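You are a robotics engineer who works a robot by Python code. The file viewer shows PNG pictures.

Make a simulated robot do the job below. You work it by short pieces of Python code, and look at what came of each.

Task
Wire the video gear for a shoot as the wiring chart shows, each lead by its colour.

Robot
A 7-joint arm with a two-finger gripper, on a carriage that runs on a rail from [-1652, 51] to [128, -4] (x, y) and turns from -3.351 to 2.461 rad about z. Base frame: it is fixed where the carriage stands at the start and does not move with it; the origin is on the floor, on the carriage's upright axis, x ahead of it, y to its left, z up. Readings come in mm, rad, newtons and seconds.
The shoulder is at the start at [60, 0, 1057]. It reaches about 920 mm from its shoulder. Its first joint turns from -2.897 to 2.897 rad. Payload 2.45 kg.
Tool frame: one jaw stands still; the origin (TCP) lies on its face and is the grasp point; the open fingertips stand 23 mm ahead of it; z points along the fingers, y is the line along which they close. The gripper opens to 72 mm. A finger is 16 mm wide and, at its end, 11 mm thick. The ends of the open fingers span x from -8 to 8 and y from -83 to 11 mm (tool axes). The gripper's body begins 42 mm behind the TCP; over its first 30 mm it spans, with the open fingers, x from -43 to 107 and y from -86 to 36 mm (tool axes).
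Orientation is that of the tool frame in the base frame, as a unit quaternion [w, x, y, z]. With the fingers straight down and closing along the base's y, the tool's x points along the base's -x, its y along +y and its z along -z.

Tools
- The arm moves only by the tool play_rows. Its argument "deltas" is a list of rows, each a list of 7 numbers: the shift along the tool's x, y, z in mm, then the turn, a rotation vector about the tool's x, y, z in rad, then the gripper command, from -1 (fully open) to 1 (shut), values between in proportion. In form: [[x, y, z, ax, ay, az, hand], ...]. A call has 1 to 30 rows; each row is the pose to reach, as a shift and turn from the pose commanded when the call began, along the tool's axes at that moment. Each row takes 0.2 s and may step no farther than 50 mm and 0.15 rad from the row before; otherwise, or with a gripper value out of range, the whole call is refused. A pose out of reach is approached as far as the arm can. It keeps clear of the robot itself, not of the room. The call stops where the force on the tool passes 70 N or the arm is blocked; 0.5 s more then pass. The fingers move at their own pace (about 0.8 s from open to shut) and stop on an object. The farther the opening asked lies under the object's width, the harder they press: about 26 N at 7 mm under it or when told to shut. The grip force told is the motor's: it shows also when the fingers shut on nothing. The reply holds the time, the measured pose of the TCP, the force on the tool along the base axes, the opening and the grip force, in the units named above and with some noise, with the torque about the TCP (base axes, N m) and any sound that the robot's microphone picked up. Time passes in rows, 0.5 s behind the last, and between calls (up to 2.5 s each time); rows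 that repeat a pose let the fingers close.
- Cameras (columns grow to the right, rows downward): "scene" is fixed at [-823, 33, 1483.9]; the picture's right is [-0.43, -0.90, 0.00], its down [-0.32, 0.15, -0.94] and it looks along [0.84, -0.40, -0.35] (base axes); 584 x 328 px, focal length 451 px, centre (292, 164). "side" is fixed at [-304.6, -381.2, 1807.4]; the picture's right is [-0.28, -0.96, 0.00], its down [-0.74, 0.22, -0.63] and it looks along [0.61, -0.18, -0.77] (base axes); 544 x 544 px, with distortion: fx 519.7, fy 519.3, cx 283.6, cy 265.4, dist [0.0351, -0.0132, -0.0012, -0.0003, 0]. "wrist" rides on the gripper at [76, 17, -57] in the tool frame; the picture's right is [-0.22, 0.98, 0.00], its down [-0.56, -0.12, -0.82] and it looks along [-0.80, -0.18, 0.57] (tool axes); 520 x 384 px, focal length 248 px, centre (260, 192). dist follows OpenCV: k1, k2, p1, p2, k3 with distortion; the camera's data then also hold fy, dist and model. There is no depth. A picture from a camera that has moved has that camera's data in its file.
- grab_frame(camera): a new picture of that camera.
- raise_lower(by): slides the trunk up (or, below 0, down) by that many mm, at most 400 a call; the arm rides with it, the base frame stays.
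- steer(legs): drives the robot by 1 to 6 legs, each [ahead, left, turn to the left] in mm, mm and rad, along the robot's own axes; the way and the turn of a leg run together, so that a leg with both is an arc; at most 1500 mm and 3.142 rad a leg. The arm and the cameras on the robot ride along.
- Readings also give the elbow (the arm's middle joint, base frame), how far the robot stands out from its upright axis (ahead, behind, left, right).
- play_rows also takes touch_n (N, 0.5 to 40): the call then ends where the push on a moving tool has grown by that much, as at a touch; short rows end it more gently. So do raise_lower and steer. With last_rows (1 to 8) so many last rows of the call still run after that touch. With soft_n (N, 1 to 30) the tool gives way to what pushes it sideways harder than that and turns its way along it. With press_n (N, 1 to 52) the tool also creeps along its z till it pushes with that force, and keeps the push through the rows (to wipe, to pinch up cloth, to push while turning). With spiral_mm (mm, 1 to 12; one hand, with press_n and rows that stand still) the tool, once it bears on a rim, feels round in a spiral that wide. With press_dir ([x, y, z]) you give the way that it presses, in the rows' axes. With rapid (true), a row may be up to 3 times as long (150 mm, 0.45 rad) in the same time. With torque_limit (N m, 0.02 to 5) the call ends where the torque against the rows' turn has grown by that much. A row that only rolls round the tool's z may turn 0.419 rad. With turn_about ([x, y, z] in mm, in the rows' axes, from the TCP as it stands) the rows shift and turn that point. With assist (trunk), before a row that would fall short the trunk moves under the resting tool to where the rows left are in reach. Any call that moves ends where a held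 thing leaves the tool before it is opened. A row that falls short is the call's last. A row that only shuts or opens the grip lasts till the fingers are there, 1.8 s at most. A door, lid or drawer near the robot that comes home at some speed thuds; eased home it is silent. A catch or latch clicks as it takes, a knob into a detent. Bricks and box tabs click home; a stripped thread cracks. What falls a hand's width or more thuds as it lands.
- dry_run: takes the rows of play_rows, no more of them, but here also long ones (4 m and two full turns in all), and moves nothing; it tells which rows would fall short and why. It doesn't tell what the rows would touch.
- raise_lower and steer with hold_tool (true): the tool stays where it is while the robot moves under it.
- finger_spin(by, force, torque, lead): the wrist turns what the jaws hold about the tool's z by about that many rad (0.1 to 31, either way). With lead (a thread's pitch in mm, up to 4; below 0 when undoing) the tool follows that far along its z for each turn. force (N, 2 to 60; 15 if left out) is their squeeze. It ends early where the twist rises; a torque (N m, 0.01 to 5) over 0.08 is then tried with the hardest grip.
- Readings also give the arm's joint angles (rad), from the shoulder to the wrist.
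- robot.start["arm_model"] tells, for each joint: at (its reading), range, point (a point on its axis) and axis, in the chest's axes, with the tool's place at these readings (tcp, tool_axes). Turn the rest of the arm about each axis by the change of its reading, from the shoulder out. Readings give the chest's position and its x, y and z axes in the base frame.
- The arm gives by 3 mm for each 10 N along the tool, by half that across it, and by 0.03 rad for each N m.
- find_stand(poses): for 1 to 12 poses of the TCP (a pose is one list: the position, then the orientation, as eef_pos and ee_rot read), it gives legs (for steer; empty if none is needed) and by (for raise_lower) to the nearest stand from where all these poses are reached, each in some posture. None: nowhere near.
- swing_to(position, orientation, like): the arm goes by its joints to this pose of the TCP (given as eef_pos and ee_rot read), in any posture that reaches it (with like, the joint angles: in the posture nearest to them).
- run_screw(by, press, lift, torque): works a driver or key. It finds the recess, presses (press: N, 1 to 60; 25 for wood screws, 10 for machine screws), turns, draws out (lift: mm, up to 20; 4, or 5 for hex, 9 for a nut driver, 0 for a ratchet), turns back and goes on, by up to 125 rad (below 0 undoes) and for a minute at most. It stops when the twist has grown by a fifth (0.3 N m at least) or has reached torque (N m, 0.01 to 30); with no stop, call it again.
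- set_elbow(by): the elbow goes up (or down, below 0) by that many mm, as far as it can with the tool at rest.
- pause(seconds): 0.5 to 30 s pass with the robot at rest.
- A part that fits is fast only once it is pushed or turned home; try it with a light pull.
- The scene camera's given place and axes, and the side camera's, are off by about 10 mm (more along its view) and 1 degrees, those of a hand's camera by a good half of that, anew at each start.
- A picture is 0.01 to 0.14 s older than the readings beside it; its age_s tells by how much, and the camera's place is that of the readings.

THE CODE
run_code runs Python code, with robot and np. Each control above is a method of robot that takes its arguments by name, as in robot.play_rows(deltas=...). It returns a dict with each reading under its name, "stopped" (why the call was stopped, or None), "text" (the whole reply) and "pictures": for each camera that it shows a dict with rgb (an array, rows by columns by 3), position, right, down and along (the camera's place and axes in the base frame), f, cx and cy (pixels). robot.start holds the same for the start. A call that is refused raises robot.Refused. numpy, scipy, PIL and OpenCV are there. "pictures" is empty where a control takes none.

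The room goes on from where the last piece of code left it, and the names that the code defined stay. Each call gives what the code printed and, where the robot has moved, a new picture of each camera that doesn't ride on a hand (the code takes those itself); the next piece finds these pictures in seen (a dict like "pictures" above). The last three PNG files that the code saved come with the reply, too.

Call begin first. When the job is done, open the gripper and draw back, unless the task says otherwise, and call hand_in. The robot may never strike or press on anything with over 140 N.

Request:
begin()

```text
The code runs in /workdir/runs/start0.
time_s: 0.0
eef_pos: [-165.8, -343.1, 1162.1]
ee_rot: [0.0, -0.001, 1.0, 0.001]
ft_force: [0.3, 0.4, -0.6]
moment: [0.03, 0.0, 0.02]
gripper_width: 72.1
gripper_force: 0.0
joint angles: [2.311, 0.164, 0.18, 1.864, -0.401, 1.316, -2.487]
elbow: [-4.3, -80.5, 1453.1]
trunk travel left (down, up): [-540.0, 50.0]
robot x, y, heading: [-1.1, 4.9, -0.003]
stands out: [341.0, 1865.0, 218.0, 429.0]
chest position: [-0.4, -1.3, 1057.3]
chest axes: [[1.0, 0.0, 0.0], [0.0, 1.0, 0.0], [0.0, 0.0, 1.0]]
at 0 s; pictures: scene, side
```

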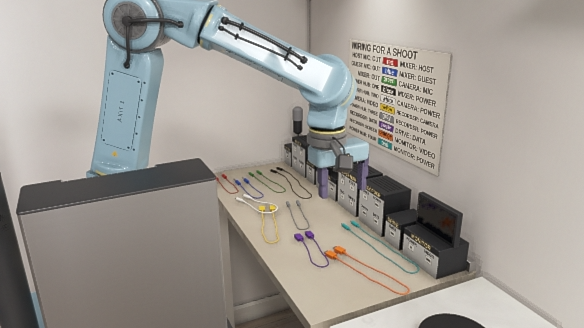

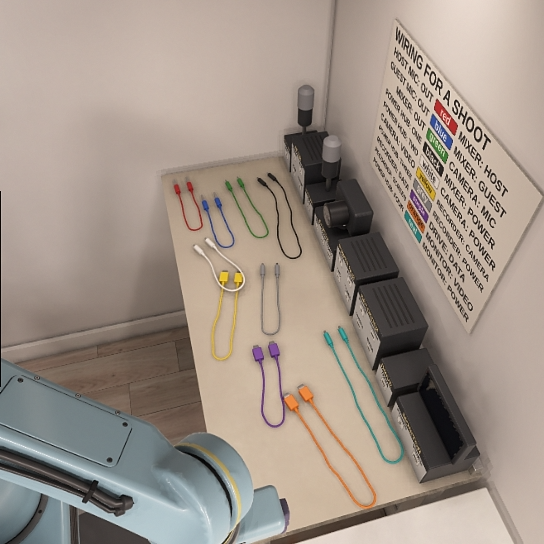

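```python
import numpy as np, cv2
from PIL import Image
print({k:v for k,v in robot.start.items() if k not in ('pictures',)})
for k,p in robot.start['pictures'].items():
    print(k,{a:b for a,b in p.items() if a!='rgb'})
w=robot.grab_frame(camera='wrist')
print(w['text'])
for k,p in w['pictures'].items():
    print(k,{a:b for a,b in p.items() if a!='rgb'})
def save(img,name,s=2):
    im=Image.fromarray(np.asarray(img).astype(np.uint8))
    if s!=1: im=im.resize((int(im.width*s),int(im.height*s)),Image.LANCZOS)
    im.save(name)
save(robot.start['pictures']['side']['rgb'],'side.png',2.5)
save(robot.start['pictures']['scene']['rgb'],'scene.png',2.5)
save(w['pictures']['wrist']['rgb'],'wrist.png',2)
```

```text
{'stopped': None, 'text': 'time_s: 0.0\neef_pos: [-165.8, -343.1, 1162.1]\nee_rot: [0.0, -0.001, 1.0, 0.001]\nft_force: [0.3, 0.4, -0.6]\nmoment: [0.03, 0.0, 0.02]\ngripper_width: 72.1\ngripper_force: 0.0\njoint angles: [2.311, 0.164, 0.18, 1.864, -0.401, 1.316, -2.487]\nelbow: [-4.3, -80.5, 1453.1]\ntrunk travel left (down, up): [-540.0, 50.0]\nrobot x, y, heading: [-1.1, 4.9, -0.003]\nstands out: [341.0, 1865.0, 218.0, 429.0]\nchest position: [-0.4, -1.3, 1057.3]\nchest axes: [[1.0, 0.0, 0.0], [0.0, 1.0, 0.0], [0.0, 0.0, 1.0]]', 'time_s': 0.0, 'eef_pos': [-165.8, -343.1, 1162.1], 'ee_rot': [0.0, -0.001, 1.0, 0.001], 'ft_force': [0.3, 0.4, -0.6], 'moment': [0.03, 0.0, 0.02], 'gripper_width': 72.1, 'gripper_force': 0.0, 'joint angles': [2.311, 0.164, 0.18, 1.864, -0.401, 1.316, -2.487], 'elbow': [-4.3, -80.5, 1453.1], 'trunk travel left (down, up)': [-540.0, 50.0], 'robot x, y, heading': [-1.1, 4.9, -0.003], 'stands out': [341.0, 1865.0, 218.0, 429.0], 'chest position': [-0.4, -1.3, 1057.3], 'chest axes': [[1.0, 0.0, 0.0], [0.0, 1.0, 0.0], [0.0, 0.0, 1.0]], 'arm_model':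 {'at': [2.31099, 0.16319, 0.18029, 1.86454, -0.40143, 1.3165, -2.48797], 'range': [[-2.86234, 2.86234], [-1.46608, 2.05949], [-2.56563, 2.56563], [0.03491, 2.56563], [-2.86234, 2.86234], [-2.86234, 2.86234], [-3.00197, 3.00197]], 'point': [[60.0, 0.0, -168.4], [60.0, 0.0, 0.0], [46.7, -14.6, 120.1], [-4.5, -80.8, 394.4], [-62.8, -174.0, 383.2], [-166.0, -343.0, 286.6], [-166.0, -343.0, 216.6]], 'axis': [[0.0, 0.0, -1.0], [0.7383, -0.6744, 0.0], [-0.1096, -0.12, 0.9867], [0.8457, -0.5329, 0.0291], [-0.4682, -0.767, -0.4387], [0.5266, -0.6874, -0.5001], [0.0, -0.0001, -1.0]], 'slides': [False, False, False, False, False, False, False], 'tcp': [-166.0, -343.1, 105.0], 'tool_axes': [[-1.0, -0.0001, 0.0], [-0.0001, 1.0, -0.0001], [0.0, -0.0001, -1.0]]}}
scene {'position': array([-823. ,   33. , 1483.9]), 'right': array([-0.4312, -0.9023,  0.    ]), 'down': array([-0.3183,  0.1521, -0.9357]), 'along': array([ 0.8443, -0.4035, -0.3528]), 'f': 450.6, 'cx': 292.0, 'cy': 164.0, 'age_s': 0.052}
wrist {'position': array([-241. , -324.6, 1219.9]), 'right': array([2.180e-01, 9.759e-01, 1.000e-04]), 'down': array([ 0.5602, -0.1252,  0.8189]), 'along': array([ 0.7991, -0.1784, -0.574 ]), 'f': 247.8, 'cx': 260.0, 'cy': 192.0, 'age_s': 0.02}
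side {'position': array([-304.6, -381.2, 1807.4]), 'right': array([-0.2833, -0.959 ,  0.    ]), 'down': array([-0.7419,  0.2192, -0.6336]), 'along': array([ 0.6077, -0.1795, -0.7736]), 'f': 519.7, 'cx': 283.6, 'cy': 265.4, 'fy': 519.3, 'dist': array([ 0.0351, -0.0132, -0.0012, -0.0003,  0.    ]), 'model': 'radial', 'age_s': 0.076}
taken
wrist {'position': array([-241. , -324.6, 1219.9]), 'right': array([2.180e-01, 9.759e-01, 1.000e-04]), 'down': array([ 0.5602, -0.1252,  0.8189]), 'along': array([ 0.7991, -0.1784, -0.574 ]), 'f': 247.8, 'cx': 260.0, 'cy': 192.0, 'age_s': 0.02}
at 0 s; pictures: side.png, scene.png, wrist.png
```

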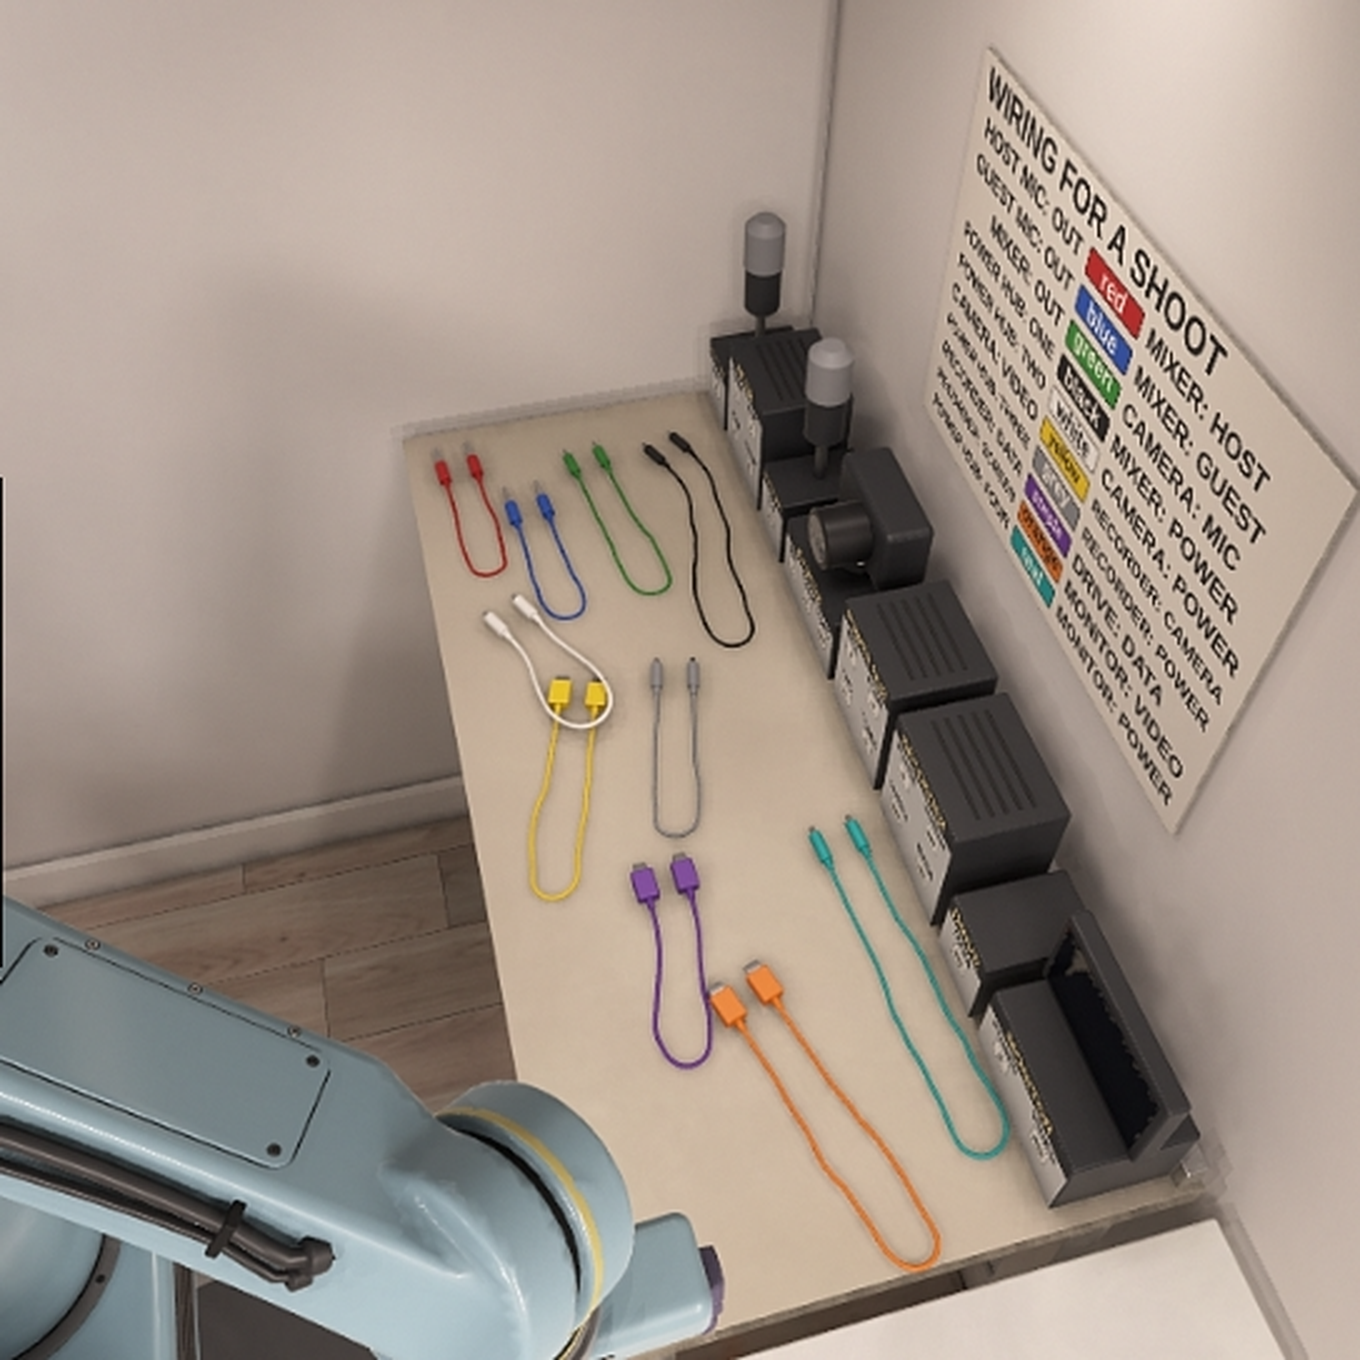

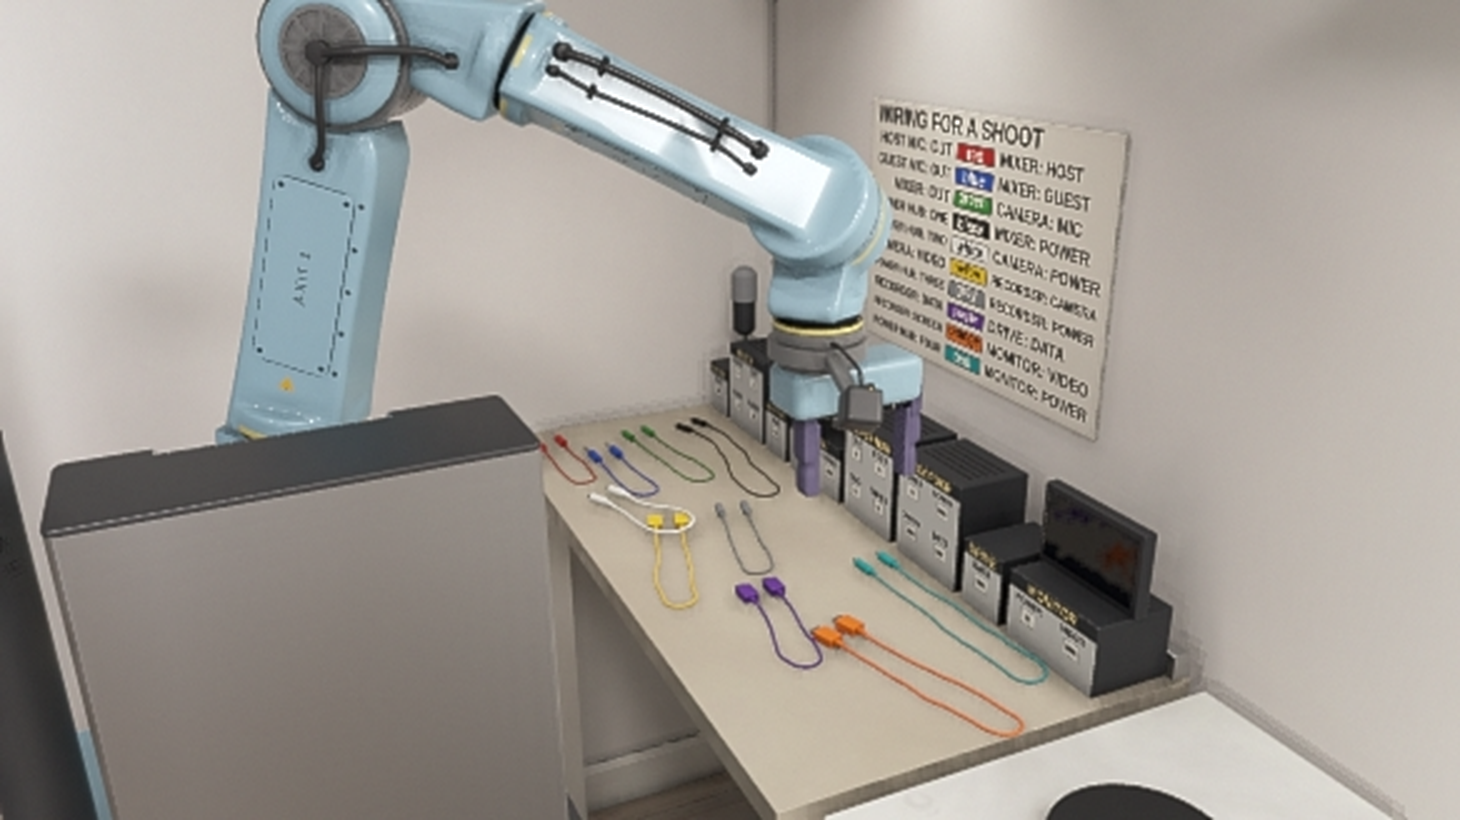

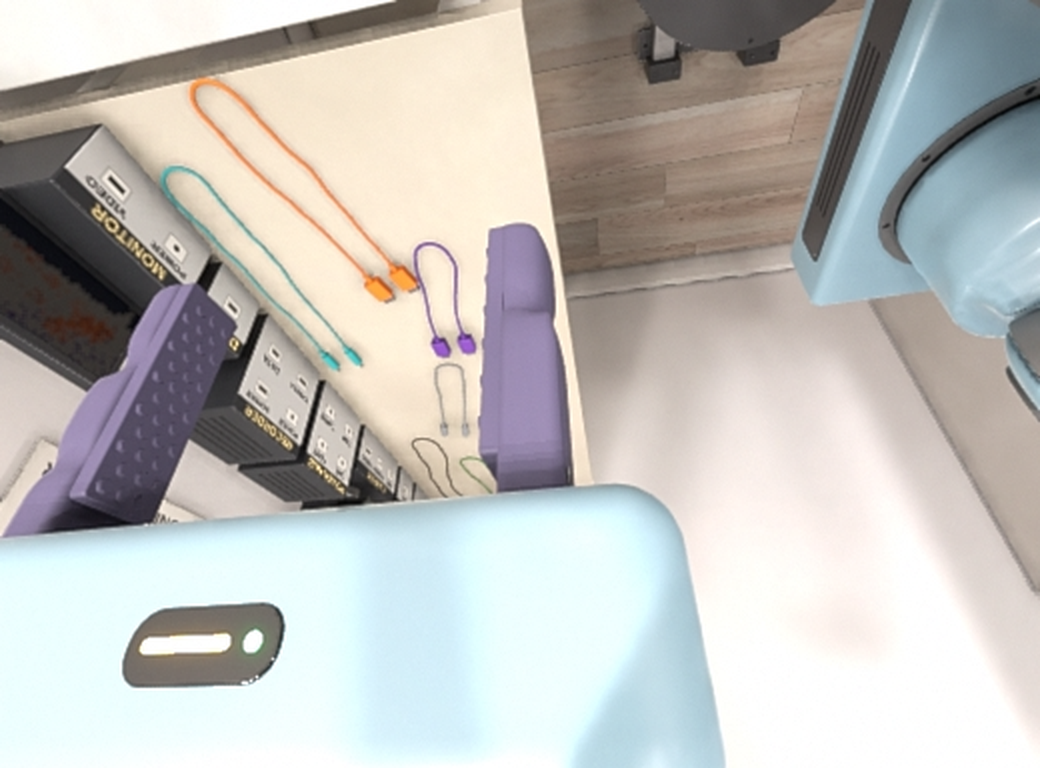

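```python
from scipy.spatial.transform import Rotation as Rot
np.set_printoptions(precision=3,suppress=True,linewidth=160)
def camR(p): 
    M=np.array([p['right'],p['down'],p['along']],float)
    u,s,vt=np.linalg.svd(M); return u@vt
def K(p): return np.array([[p['f'],0,p['cx']],[0,p.get('fy',p['f']),p['cy']],[0,0,1.]])
def ray(p,uv):
    uv=np.array(uv,float)
    if 'dist' in p and p['dist'] is not None:
        n=cv2.undistortPoints(uv.reshape(1,1,2),K(p),np.array(p['dist'],float)).ravel()
    else: n=np.array([(uv[0]-p['cx'])/p['f'],(uv[1]-p['cy'])/p['f']])
    d=camR(p).T@np.array([n[0],n[1],1]); return np.array(p['position'],float),d/np.linalg.norm(d)
def proj(p,X):
    X=np.atleast_2d(np.array(X,float)); c=(X-p['position'])@camR(p).T
    if 'dist' in p and p['dist'] is not None:
        r=cv2.projectPoints(c,np.zeros(3),np.zeros(3),K(p),np.array(p['dist'],float))[0].reshape(-1,2)
    else: r=c[:,:2]/c[:,2:]*p['f']+[p['cx'],p['cy']]
    return r if len(r)>1 else r[0]
def tri(obs):
    A=np.zeros((3,3));b=np.zeros(3);rs=[]
    for p,uv in obs:
        o,d=ray(p,uv);M=np.eye(3)-np.outer(d,d);A+=M;b+=M@o;rs.append((o,M))
    X=np.linalg.solve(A,b);return X,[round(float(np.linalg.norm(M@(X-o))),1) for o,M in rs]
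def onz(p,uv,z):
    o,d=ray(p,uv);return o+d*(z-o[2])/d[2]
S0=robot.start['pictures']['side'];C0=robot.start['pictures']['scene'];W0=w['pictures']['wrist']
def f(u,v,s): return ((u+.5)/s-.5,(v+.5)/s-.5)
pts={'orange1':((728,1003),(827,637),(403,279)),'orange2':((765,982),(850,624),(378,290)),
'purple1':((645,884),(747,592),(467,344)),'purple2':((684,874),(773,587),(441,347)),
'teal1':((821,850),(866,568),(352,356)),'teal2':((857,838),(889,560),(331,361)),
'grey1':((656,679),(721,511),(466,429)),'grey2':((693,679),(746,509),(444,429)),
'monitor corner bottom':((1053,1206),(1090,695),(103,125)),'monitor corner top':((1060,1173),(1097,641),(65,166)),
}
for k,(a,b,c) in pts.items():
    print(k,tri([(S0,f(*a,2.5)),(C0,f(*b,2.5)),(W0,f(*c,2))]))
```

```text
orange1 (array([ 127.719, -537.846,  793.37 ]), [14.5, 4.0, 10.9])
orange2 (array([ 134.646, -572.038,  797.324]), [14.6, 4.1, 11.0])
purple1 (array([ 258.015, -501.396,  791.883]), [14.1, 4.0, 11.1])
purple2 (array([ 258.149, -537.753,  790.404]), [14.8, 3.4, 12.0])
teal1 (array([ 241.353, -660.662,  797.511]), [15.4, 3.6, 11.9])
teal2 (array([ 242.943, -694.784,  799.621]), [14.9, 4.5, 10.8])
grey1 (array([ 483.265, -572.816,  788.518]), [15.0, 3.0, 12.5])
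grey2 (array([ 471.334, -607.767,  790.249]), [14.9, 1.6, 13.4])
monitor corner bottom (array([ -97.994, -714.959,  803.687]), [12.4, 5.6, 8.8])
monitor corner top (array([ -97.197, -711.084,  868.352]), [17.2, 8.7, 10.8])
at 0 s; pictures: none, as the robot has not moved
```

```python
for k,uv in {'far left corner':(403,437),'far right':(706,388),'near edge pt':(517,1080),'near right':(1222,1190),'near end':(724,1332),
 'monitor fr':(1053,1206),'monitor fl':(979,1045),'drive r':(977,1016),'rec r':(935,924),'hub r':(877,788),'cam r':(833,678),'mic r':(782,561),'mixer r':(760,510),'mic2':(728,430),
 'monitor back':(1188,1170),'red1':(443,473),'red2':(475,465),'blue1':(514,513),'green':(572,463),'black':(655,455),'white':(497,625),'yellow':(560,692)}.items():
    print(k,onz(S0,f(*uv,2.5),790))
print()
for k,uv in {'near corner':(776,818),'edge':(545,490),'monitor':(1090,695),'hub':(893,541),'far':(712,405)}.items():
    print(k,onz(C0,f(*uv,2.5),790))
```

```text
far left corner [ 928.397 -369.085  790.   ]
far right [ 914.814 -736.659  790.   ]
near edge pt [ 125.616 -347.605  790.   ]
near right [-107.993 -842.668  790.   ]
near end [ -95.633 -453.516  790.   ]
monitor fr [ -83.253 -715.286  790.   ]
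monitor fl [  47.871 -713.827  790.   ]
drive r [  71.278 -722.497  790.   ]
rec r [ 159.233 -722.167  790.   ]
hub r [ 305.996 -725.219  790.   ]
cam r [ 442.409 -730.798  790.   ]
mic r [ 611.019 -733.202  790.   ]
mixer r [ 692.977 -734.591  790.   ]
mic2 [ 832.897 -739.794  790.   ]
monitor back [ -87.779 -825.678  790.   ]
red1 [ 853.435 -404.124  790.   ]
red2 [ 856.617 -441.651  790.   ]
blue1 [ 766.026 -469.497  790.   ]
green [ 828.573 -549.745  790.   ]
black [ 814.815 -645.421  790.   ]
white [ 607.486 -420.662  790.   ]
yellow [ 502.503 -464.362  790.   ]

near corner [-108.206 -353.307  790.   ]
edge [ 657.206 -371.452  790.   ]
monitor [ -84.861 -736.247  790.   ]
hub [ 298.98  -743.494  790.   ]
far [ 877.952 -743.102  790.   ]
at 0 s; pictures: none, as the robot has not moved
```

```python
def Rtool(yaw,pitch,roll=0):
    # yaw: direction (deg, base) in which the held plug points (tool -x when pitch=0); pitch: fingers lean forward (deg)
    a=np.radians(yaw);t=np.radians(pitch)
    fw=np.array([np.cos(a),np.sin(a),0]);dn=np.array([0,0,-1.])
    z=np.sin(t)*fw+np.cos(t)*dn;x=-np.cos(t)*fw+np.sin(t)*dn;y=np.cross(z,x)
    R=np.array([x,y,z]).T
    return Rot.from_rotvec(fw*np.radians(roll)).as_matrix()@R
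def q_of(R):
    q=Rot.from_matrix(R).as_quat();return [float(q[3]),float(q[0]),float(q[1]),float(q[2])]
def R_of(q): return Rot.from_quat([q[1],q[2],q[3],q[0]]).as_matrix()
print(q_of(Rtool(0,0)))
for nm,p,yaw,pt in [('far sock',[865,-710,835],-90,30),('far sock',[820,-710,835],-90,30),('far sock',[760,-710,835],-90,30),('far sock',[650,-710,835],-90,30),('sock',[500,-710,835],-90,30),('near sock',[-50,-700,835],-90,30),('red',[855,-404,810],0,30),('black',[815,-645,810],0,30)]:
    try:
        r=robot.find_stand(poses=[list(map(float,p))+q_of(Rtool(yaw,pt))]);print(nm,p,r['text'])
    except Exception as e: print(nm,e)
print(tri([(S0,f(765,213,2.5)),(C0,f(744,265,2.5))]))
print(tri([(S0,f(572,463,2.5)),(C0,f(630,436,2.5))]))
print(tri([(S0,f(680,441,2.5)),(C0,f(699,423,2.5))]))
print(tri([(S0,f(706,388,2.5)),(C0,f(712,405,2.5))]))
```

```text
[0.0, 0.0, 1.0, 0.0]
far sock [865, -710, 835] legs: None
by: None
far sock [820, -710, 835] legs: None
by: None
far sock [760, -710, 835] legs: None
by: None
far sock [650, -710, 835] legs: None
by: None
sock [500, -710, 835] legs: [[125.0, -3.9, 0.0]]
by: 0.0
near sock [-50, -700, 835] legs: [[0.0, 0.0, -0.524]]
by: 0.0
red [855, -404, 810] legs: [[125.0, -3.9, 0.0], [0.0, 0.0, -0.262]]
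by: -100.0
black [815, -645, 810] legs: None
by: None
(array([ 866.808, -793.563, 1041.615]), [5.7, 5.7])
(array([ 823.48 , -557.743,  786.801]), [10.0, 10.0])
(array([ 828.389, -687.237,  785.434]), [8.2, 8.2])
(array([ 915.781, -748.17 ,  780.634]), [11.8, 11.8])
at 0 s; pictures: scene, side
```

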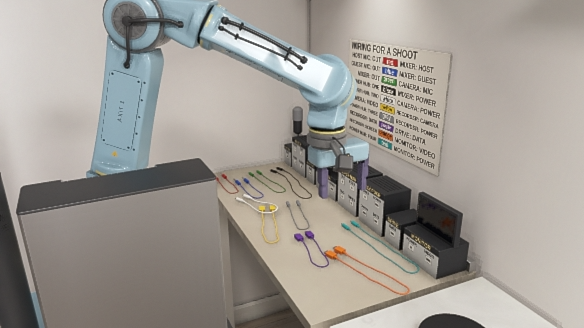

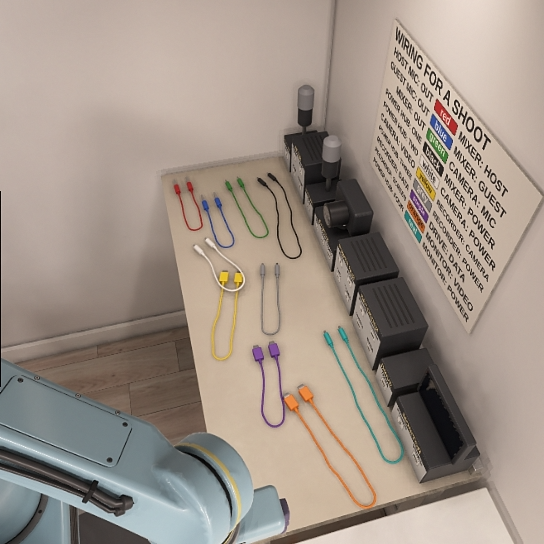

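```python
for nm,X in [('tcp',[-165.8,-343.1,1162.1]),('elbow',[-4.3,-80.5,1453.1]),('shoulder',[60,0,1057]),('railend',[341,-10,0])]:
    print(nm,proj(C0,X)*2.5,proj(S0,X)*2.5,proj(W0,X)*2)
print(onz(W0,f(662,70,2),0),onz(W0,f(757,55,2),0))
AM=robot.start['arm_model']
AP=np.array(AM['point']);AA=np.array(AM['axis']);AA/=np.linalg.norm(AA,axis=1)[:,None];A0=np.array(AM['at']);RNG=np.array(AM['range'])
def fk(q,full=False):
    R=np.eye(3);t=np.zeros(3);P=[];A=[]
    for i in range(7):
        p=R@AP[i]+t;a=R@AA[i];P.append(p);A.append(a)
        Ri=Rot.from_rotvec(a*(q[i]-A0[i])).as_matrix()
        R=Ri@R;t=Ri@(t-p)+p
    pos=R@np.array(AM['tcp'])+t;Rt=R@np.array(AM['tool_axes']).T
    return (pos,Rt,np.array(P),np.array(A)) if full else (pos,Rt)
for q4 in [0.035,0.2,0.3,0.4,0.5,0.7]:
    q=A0.copy();q[3]=q4;pos,Rt,P,A=fk(q,True);print(q4,np.linalg.norm(P[5]-P[1]))
print(fk(np.zeros(7),True))
```

```text
tcp [806.868 457.686] [ 536.548 1376.449] [511.437 369.189]
elbow [352.505  34.87 ] [-521.729  884.698] [12750.498 12746.872]
shoulder [295.241 550.441] [-134.006 1180.872] [1206.305  374.282]
railend [ 387.574 1157.862] [ 299.482 1230.634] [713.811  65.759]
[ 323.335 -124.188    0.   ] [337.923  79.568   0.   ]
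0.035 731.170799814702
0.2 733.9832084969014
0.3 733.2875562195213
0.4 730.7817410179928
0.5 726.4722605584375
0.7 712.4917009909345
(array([ 60.118,  -0.072, 911.542]), array([[ 1.,  0.,  0.],
       [-0.,  1.,  0.],
       [-0., -0.,  1.]]), array([[  60.   ,    0.   , -168.4  ],
       [  60.   ,    0.   ,    0.   ],
       [  59.975,    0.027,  121.713],
       [  98.327,   -0.003,  405.92 ],
       [  60.15 ,    0.038,  509.617],
       [  60.108,   -0.004,  729.942],
       [  60.115,    0.   ,  799.942]]), array([[ 0.   ,  0.   , -1.   ],
       [ 0.   ,  1.   ,  0.   ],
       [ 0.   ,  0.   ,  1.   ],
       [ 0.   ,  1.   , -0.   ],
       [ 0.   ,  0.   ,  1.   ],
       [ 0.   ,  0.866,  0.5  ],
       [ 0.   ,  0.   ,  1.   ]]))
at 0 s; pictures: none, as the robot has not moved
```

```python
ST={}
def upd(r):
    if 'eef_pos' in r:
        ST['p']=np.array(r['eef_pos'],float);ST['R']=R_of(r['ee_rot']);ST['r']=r
    return r
def brief(r):
    s=f"t={r.get('time_s')} p={r.get('eef_pos')} F={r.get('ft_force')} M={r.get('moment')} w={r.get('gripper_width')} gf={r.get('gripper_force')} stop={r.get('stopped')}"
    known=('time_s','eef_pos','ee_rot','ft_force','moment','gripper_width','gripper_force','joint angles','elbow','trunk travel','robot x','stands out','chest')
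    extra=[l for l in r['text'].split('\n') if not l.startswith(known)]
    print(s,*extra)
upd(robot.start);ST['g']=-1.0
r=upd(robot.steer(legs=[[125,-3.9,0]]));print(r['text'])
r=upd(robot.steer(legs=[[0,0,-0.6]]));print(r['text'])
```

```text
time_s: 1.5
eef_pos: [-43.4, -345.6, 1161.7]
ee_rot: [-0.001, 0.002, 1.0, 0.0]
ft_force: [-0.6, -0.2, -0.3]
moment: [-0.02, 0.01, -0.04]
gripper_width: 72.1
gripper_force: 0.0
joint angles: [2.311, 0.164, 0.18, 1.864, -0.401, 1.316, -2.489]
elbow: [119.6, -86.4, 1448.7]
trunk travel left (down, up): [-540.0, 50.0]
robot x, y, heading: [124.9, -7.1, -0.01]
stands out: [218.0, 1989.0, 218.0, 429.0]
chest position: [125.3, -3.4, 1057.0]
chest axes: [[1.0, -0.0033, -0.0002], [0.0033, 1.0, -0.0002], [0.0002, 0.0002, 1.0]]
time_s: 3.6
eef_pos: [-207.6, -191.0, 1161.5]
ee_rot: [0.0, 0.296, 0.955, -0.001]
ft_force: [-0.2, 0.0, -0.4]
moment: [0.01, -0.02, 0.0]
gripper_width: 72.1
gripper_force: 0.0
joint angles: [2.311, 0.164, 0.18, 1.864, -0.401, 1.316, -2.489]
elbow: [74.5, -68.4, 1450.7]
trunk travel left (down, up): [-540.0, 50.0]
robot x, y, heading: [125.8, -4.4, -0.604]
stands out: [246.0, 1738.0, 222.0, 1175.0]
chest position: [125.0, -3.6, 1057.0]
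chest axes: [[0.8249, -0.5653, 0.0], [0.5653, 0.8249, 0.0], [0.0, 0.0, 1.0]]
at 4 s; pictures: scene, side
```

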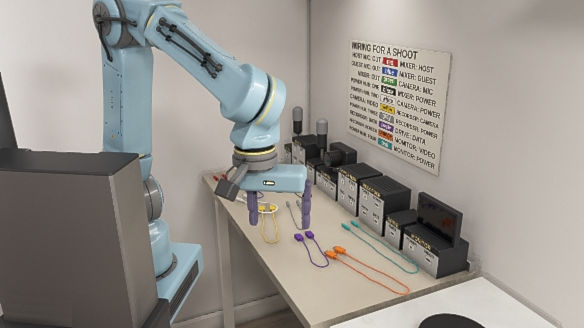

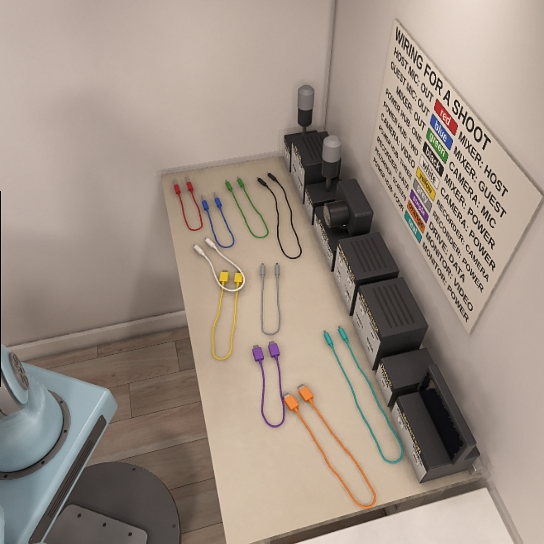

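```python
from scipy.optimize import least_squares
import pickle,os
def chest(r=None):
    r=r or ST['r'];return np.array(r['chest position'],float),np.array(r['chest axes'],float).T
def ik(p,R,q0,ch=None,wreg=0.5,qreg=None):
    c,C=ch or chest();pl=C.T@(np.array(p)-c);Rl=C.T@R
    qreg=np.array(q0) if qreg is None else qreg
    def res(q):
        a,b=fk(q);return np.r_[a-pl,300*Rot.from_matrix(b@Rl.T).as_rotvec(),wreg*(q-qreg)]
    s=least_squares(res,np.clip(q0,RNG[:,0]+.021,RNG[:,1]-.021),bounds=(RNG[:,0]+.02,RNG[:,1]-.02))
    return s.x,np.linalg.norm(s.fun[:6])
def iks(p,R,n=12,ch=None,seed=0):
    rng=np.random.default_rng(seed);out=[];c,C=ch or chest()
    pl=C.T@(np.array(p)-c);a=-np.arctan2(pl[1],pl[0]-60)
    for i in range(n):
        q0=np.array([a+rng.normal()*.3,.6,rng.normal()*.3,1.3,rng.uniform(-2.5,2.5),rng.uniform(-2,2),rng.uniform(-3,3)])
        q,e=ik(p,R,q0,ch,qreg=np.array([a,.6,0,1.3,0,0,0]))
        if e<1 and not any(np.abs(q-o).max()<.2 for o in out): out.append(q)
    return out
def rows_to(p,R,g=None,step=30,astep=0.1,p0=None,R0=None,hold=0):
    p0=ST['p'] if p0 is None else p0;R0=ST['R'] if R0 is None else R0
    g=ST['g'] if g is None else g
    d=R0.T@(np.array(p,float)-p0);a=Rot.from_matrix(R0.T@R).as_rotvec()
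    n=int(max(1,np.ceil(np.linalg.norm(d)/step),np.ceil(np.linalg.norm(a)/astep)))
    rows=[[*map(float,d*(i+1)/n),*map(float,a*(i+1)/n),float(g)] for i in range(n)]
    return rows+[rows[-1]]*hold
PICS=[]
def snap(name=None,s=2,rot=True):
    p=robot.grab_frame(camera='wrist')['pictures']['wrist'];p=dict(p);p['tp']=ST['p'].copy();p['tR']=ST['R'].copy();p['id']=len(PICS);PICS.append(p)
    if name: save(p['rgb'][::-1,::-1] if rot else p['rgb'],name,s)
    return p
p=[200,-520,1000];R=Rtool(-90,0)
for q in iks(p,R): print(q)
print(robot.dry_run(deltas=rows_to(p,R,step=2000,astep=7))['text'])
```

```text
[ 0.147  0.879 -1.214  1.872 -1.838 -1.307  2.743]
[ 0.904  0.515 -0.018  1.872 -0.218  0.879 -0.189]
[ 1.695  0.894  1.235  1.871  2.561 -1.327 -1.886]
every row is in reach
at 4 s; pictures: scene, side
```

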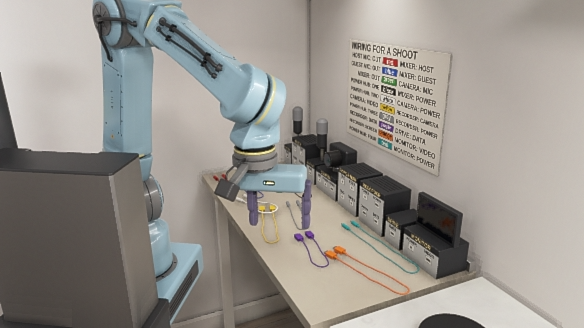

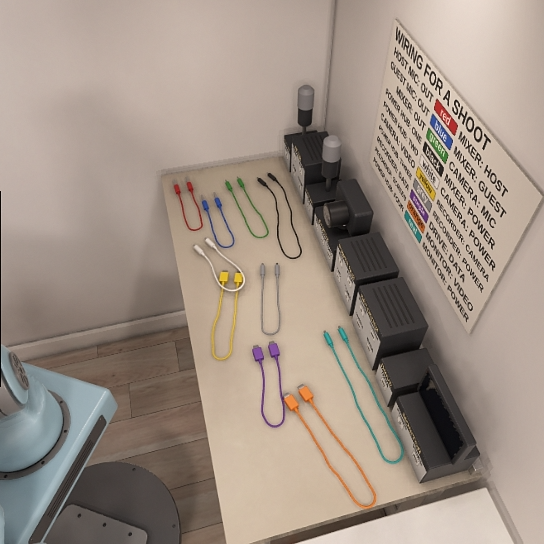

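```python
r=upd(robot.swing_to(position=[200,-520,1000],orientation=q_of(Rtool(-90,0)),like=[0.904,0.515,-0.018,1.872,-0.218,0.879,-0.189]));print(r['text'])
p=snap('w.png',2.5)
c,C=chest();a,b=fk(np.array(r['joint angles']));print(c+C@a-ST['p'],Rot.from_matrix((C@b)@ST['R'].T).as_rotvec())
```

```text
time_s: 8.2
eef_pos: [200.4, -520.7, 999.6]
ee_rot: [0.001, 0.708, 0.707, -0.001]
ft_force: [-0.3, 1.0, -0.6]
moment: [0.04, 0.0, 0.01]
gripper_width: 72.1
gripper_force: 0.1
joint angles: [0.904, 0.513, -0.014, 1.874, -0.218, 0.873, -0.183]
elbow: [185.8, -270.2, 1392.1]
trunk travel left (down, up): [-540.0, 50.0]
robot x, y, heading: [125.8, -4.4, -0.604]
stands out: [416.0, 1738.0, 222.0, 1175.0]
chest position: [125.1, -3.5, 1057.3]
chest axes: [[0.8247, -0.5655, 0.0], [0.5655, 0.8247, -0.0001], [0.0001, 0.0001, 1.0]]
[0.925 0.708 1.136] [-0.002 -0.001  0.001]
at 8 s; pictures: scene, side, w.png
```

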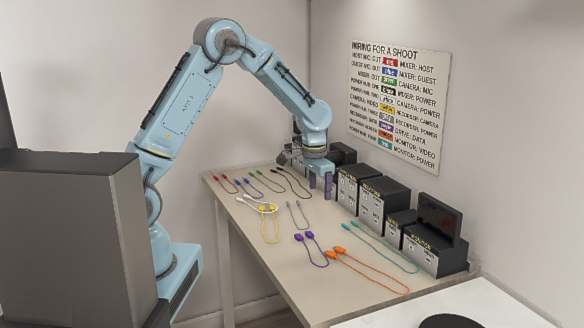

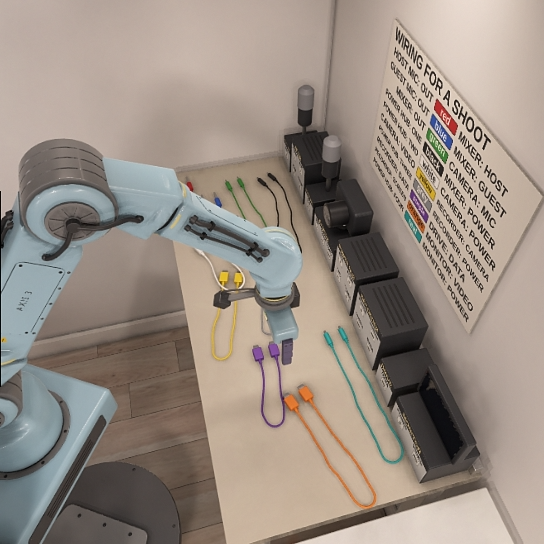

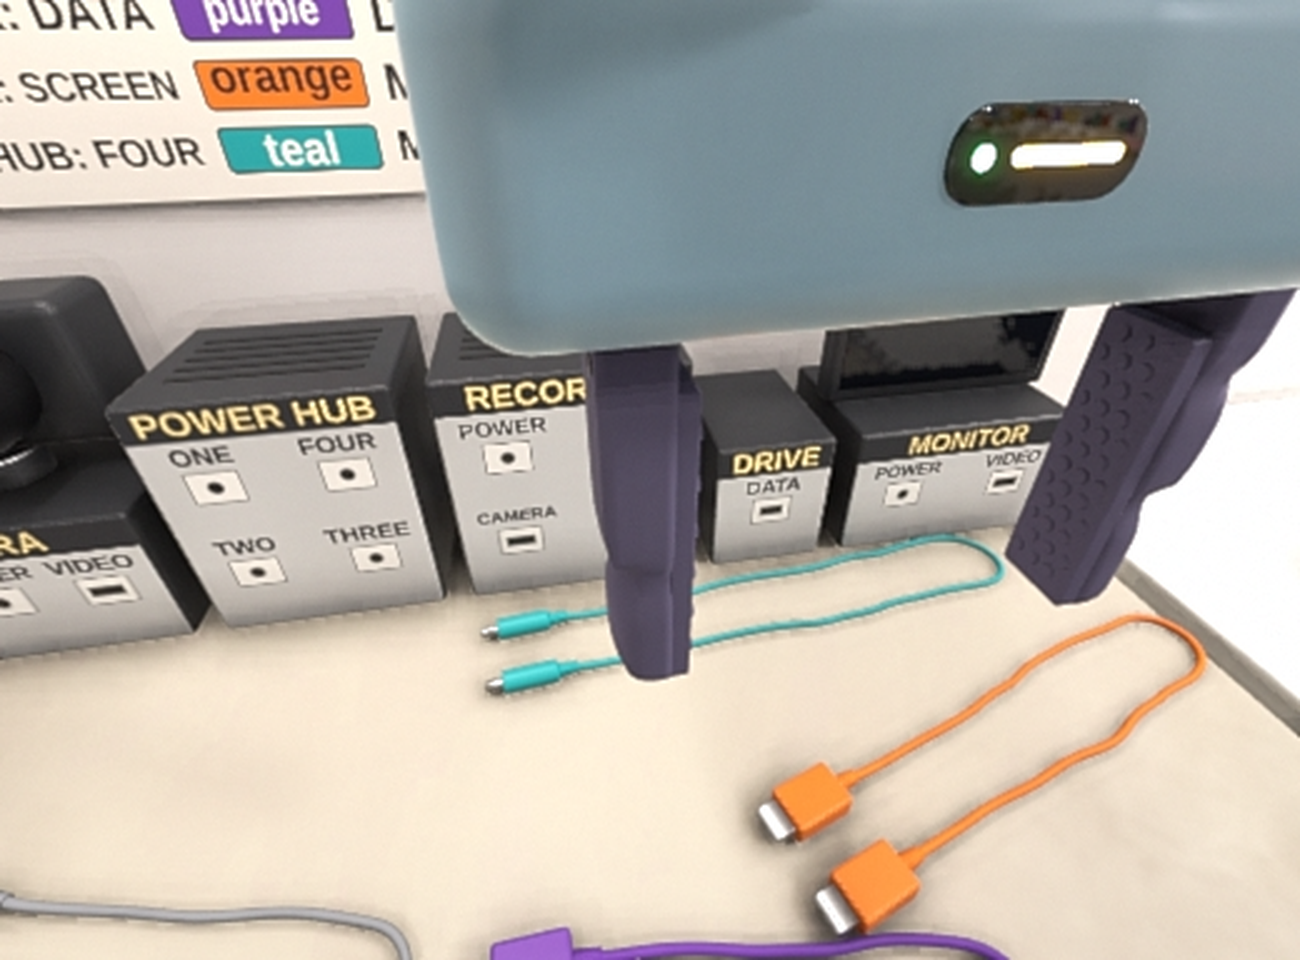

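```python
def go(p=None,R=None,g=None,step=30,astep=0.1,hold=0,quiet=True,**kw):
    p=ST['p'] if p is None else p;R=ST['R'] if R is None else R
    if g is not None: ST['g']=g
    rows=rows_to(p,R,step=step,astep=astep,hold=hold)
    if len(rows)>30:
        k=30/len(rows)*.9
        pm=ST['p']+(np.array(p)-ST['p'])*k;Rm=ST['R']@Rot.from_rotvec(k*Rot.from_matrix(ST['R'].T@R).as_rotvec()).as_matrix()
        r=go(pm,Rm,None,step,astep,0,quiet,**kw)
        if r['stopped']: return r
        return go(p,R,None,step,astep,hold,quiet,**kw)
    r=upd(robot.play_rows(deltas=rows,**kw))
    if not quiet or r['stopped'] or np.linalg.norm(ST['p']-p)>3: brief(r)
    return r
def mosaic(ps,name,s=1.5,cols=2,rot=True):
    ims=[(p['rgb'][::-1,::-1] if rot else p['rgb']) for p in ps]
    while len(ims)%cols: ims.append(np.zeros_like(ims[0]))
    save(np.vstack([np.hstack(ims[i:i+cols]) for i in range(0,len(ims),cols)]),name,s)
ps=[]
for x in [30,130,270,400]:
    go([x,-580,930],Rtool(-90,10));ps.append(snap())
mosaic(ps,'a.png')
print(ST['r']['joint angles'])
ps=[]
for p,yaw in [([500,-560,930],-80),([580,-530,930],-65)]:
    d=robot.dry_run(deltas=rows_to(p,Rtool(yaw,15),step=2000,astep=7))['text'];print(d)
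    if 'every row' in d:
        go(p,Rtool(yaw,15));ps.append(snap())
mosaic(ps,'b.png',2.5,1)
print(ST['r']['text'])
```

```text
[0.454, 0.77, -0.157, 1.639, -0.091, 0.67, 0.175]
every row is in reach
every row is in reach
time_s: 16.6
eef_pos: [579.7, -531.5, 931.6]
ee_rot: [0.11, 0.529, 0.838, -0.074]
ft_force: [0.0, 0.2, 0.2]
moment: [0.02, -0.01, 0.0]
gripper_width: 72.1
gripper_force: 0.0
joint angles: [0.204, 0.846, -0.091, 1.468, -0.192, 0.668, 0.113]
elbow: [403.3, -277.2, 1298.8]
joints allow a turn about the tool's z of: [4.014, -3.665]
trunk travel left (down, up): [-540.0, 50.0]
robot x, y, heading: [125.8, -4.4, -0.604]
stands out: [707.0, 1738.0, 222.0, 1175.0]
chest position: [123.8, -3.5, 1057.1]
chest axes: [[0.8247, -0.5656, 0.0002], [0.5656, 0.8247, 0.0003], [-0.0003, -0.0001, 1.0]]
at 17 s; pictures: scene, side, a.png, b.png
```

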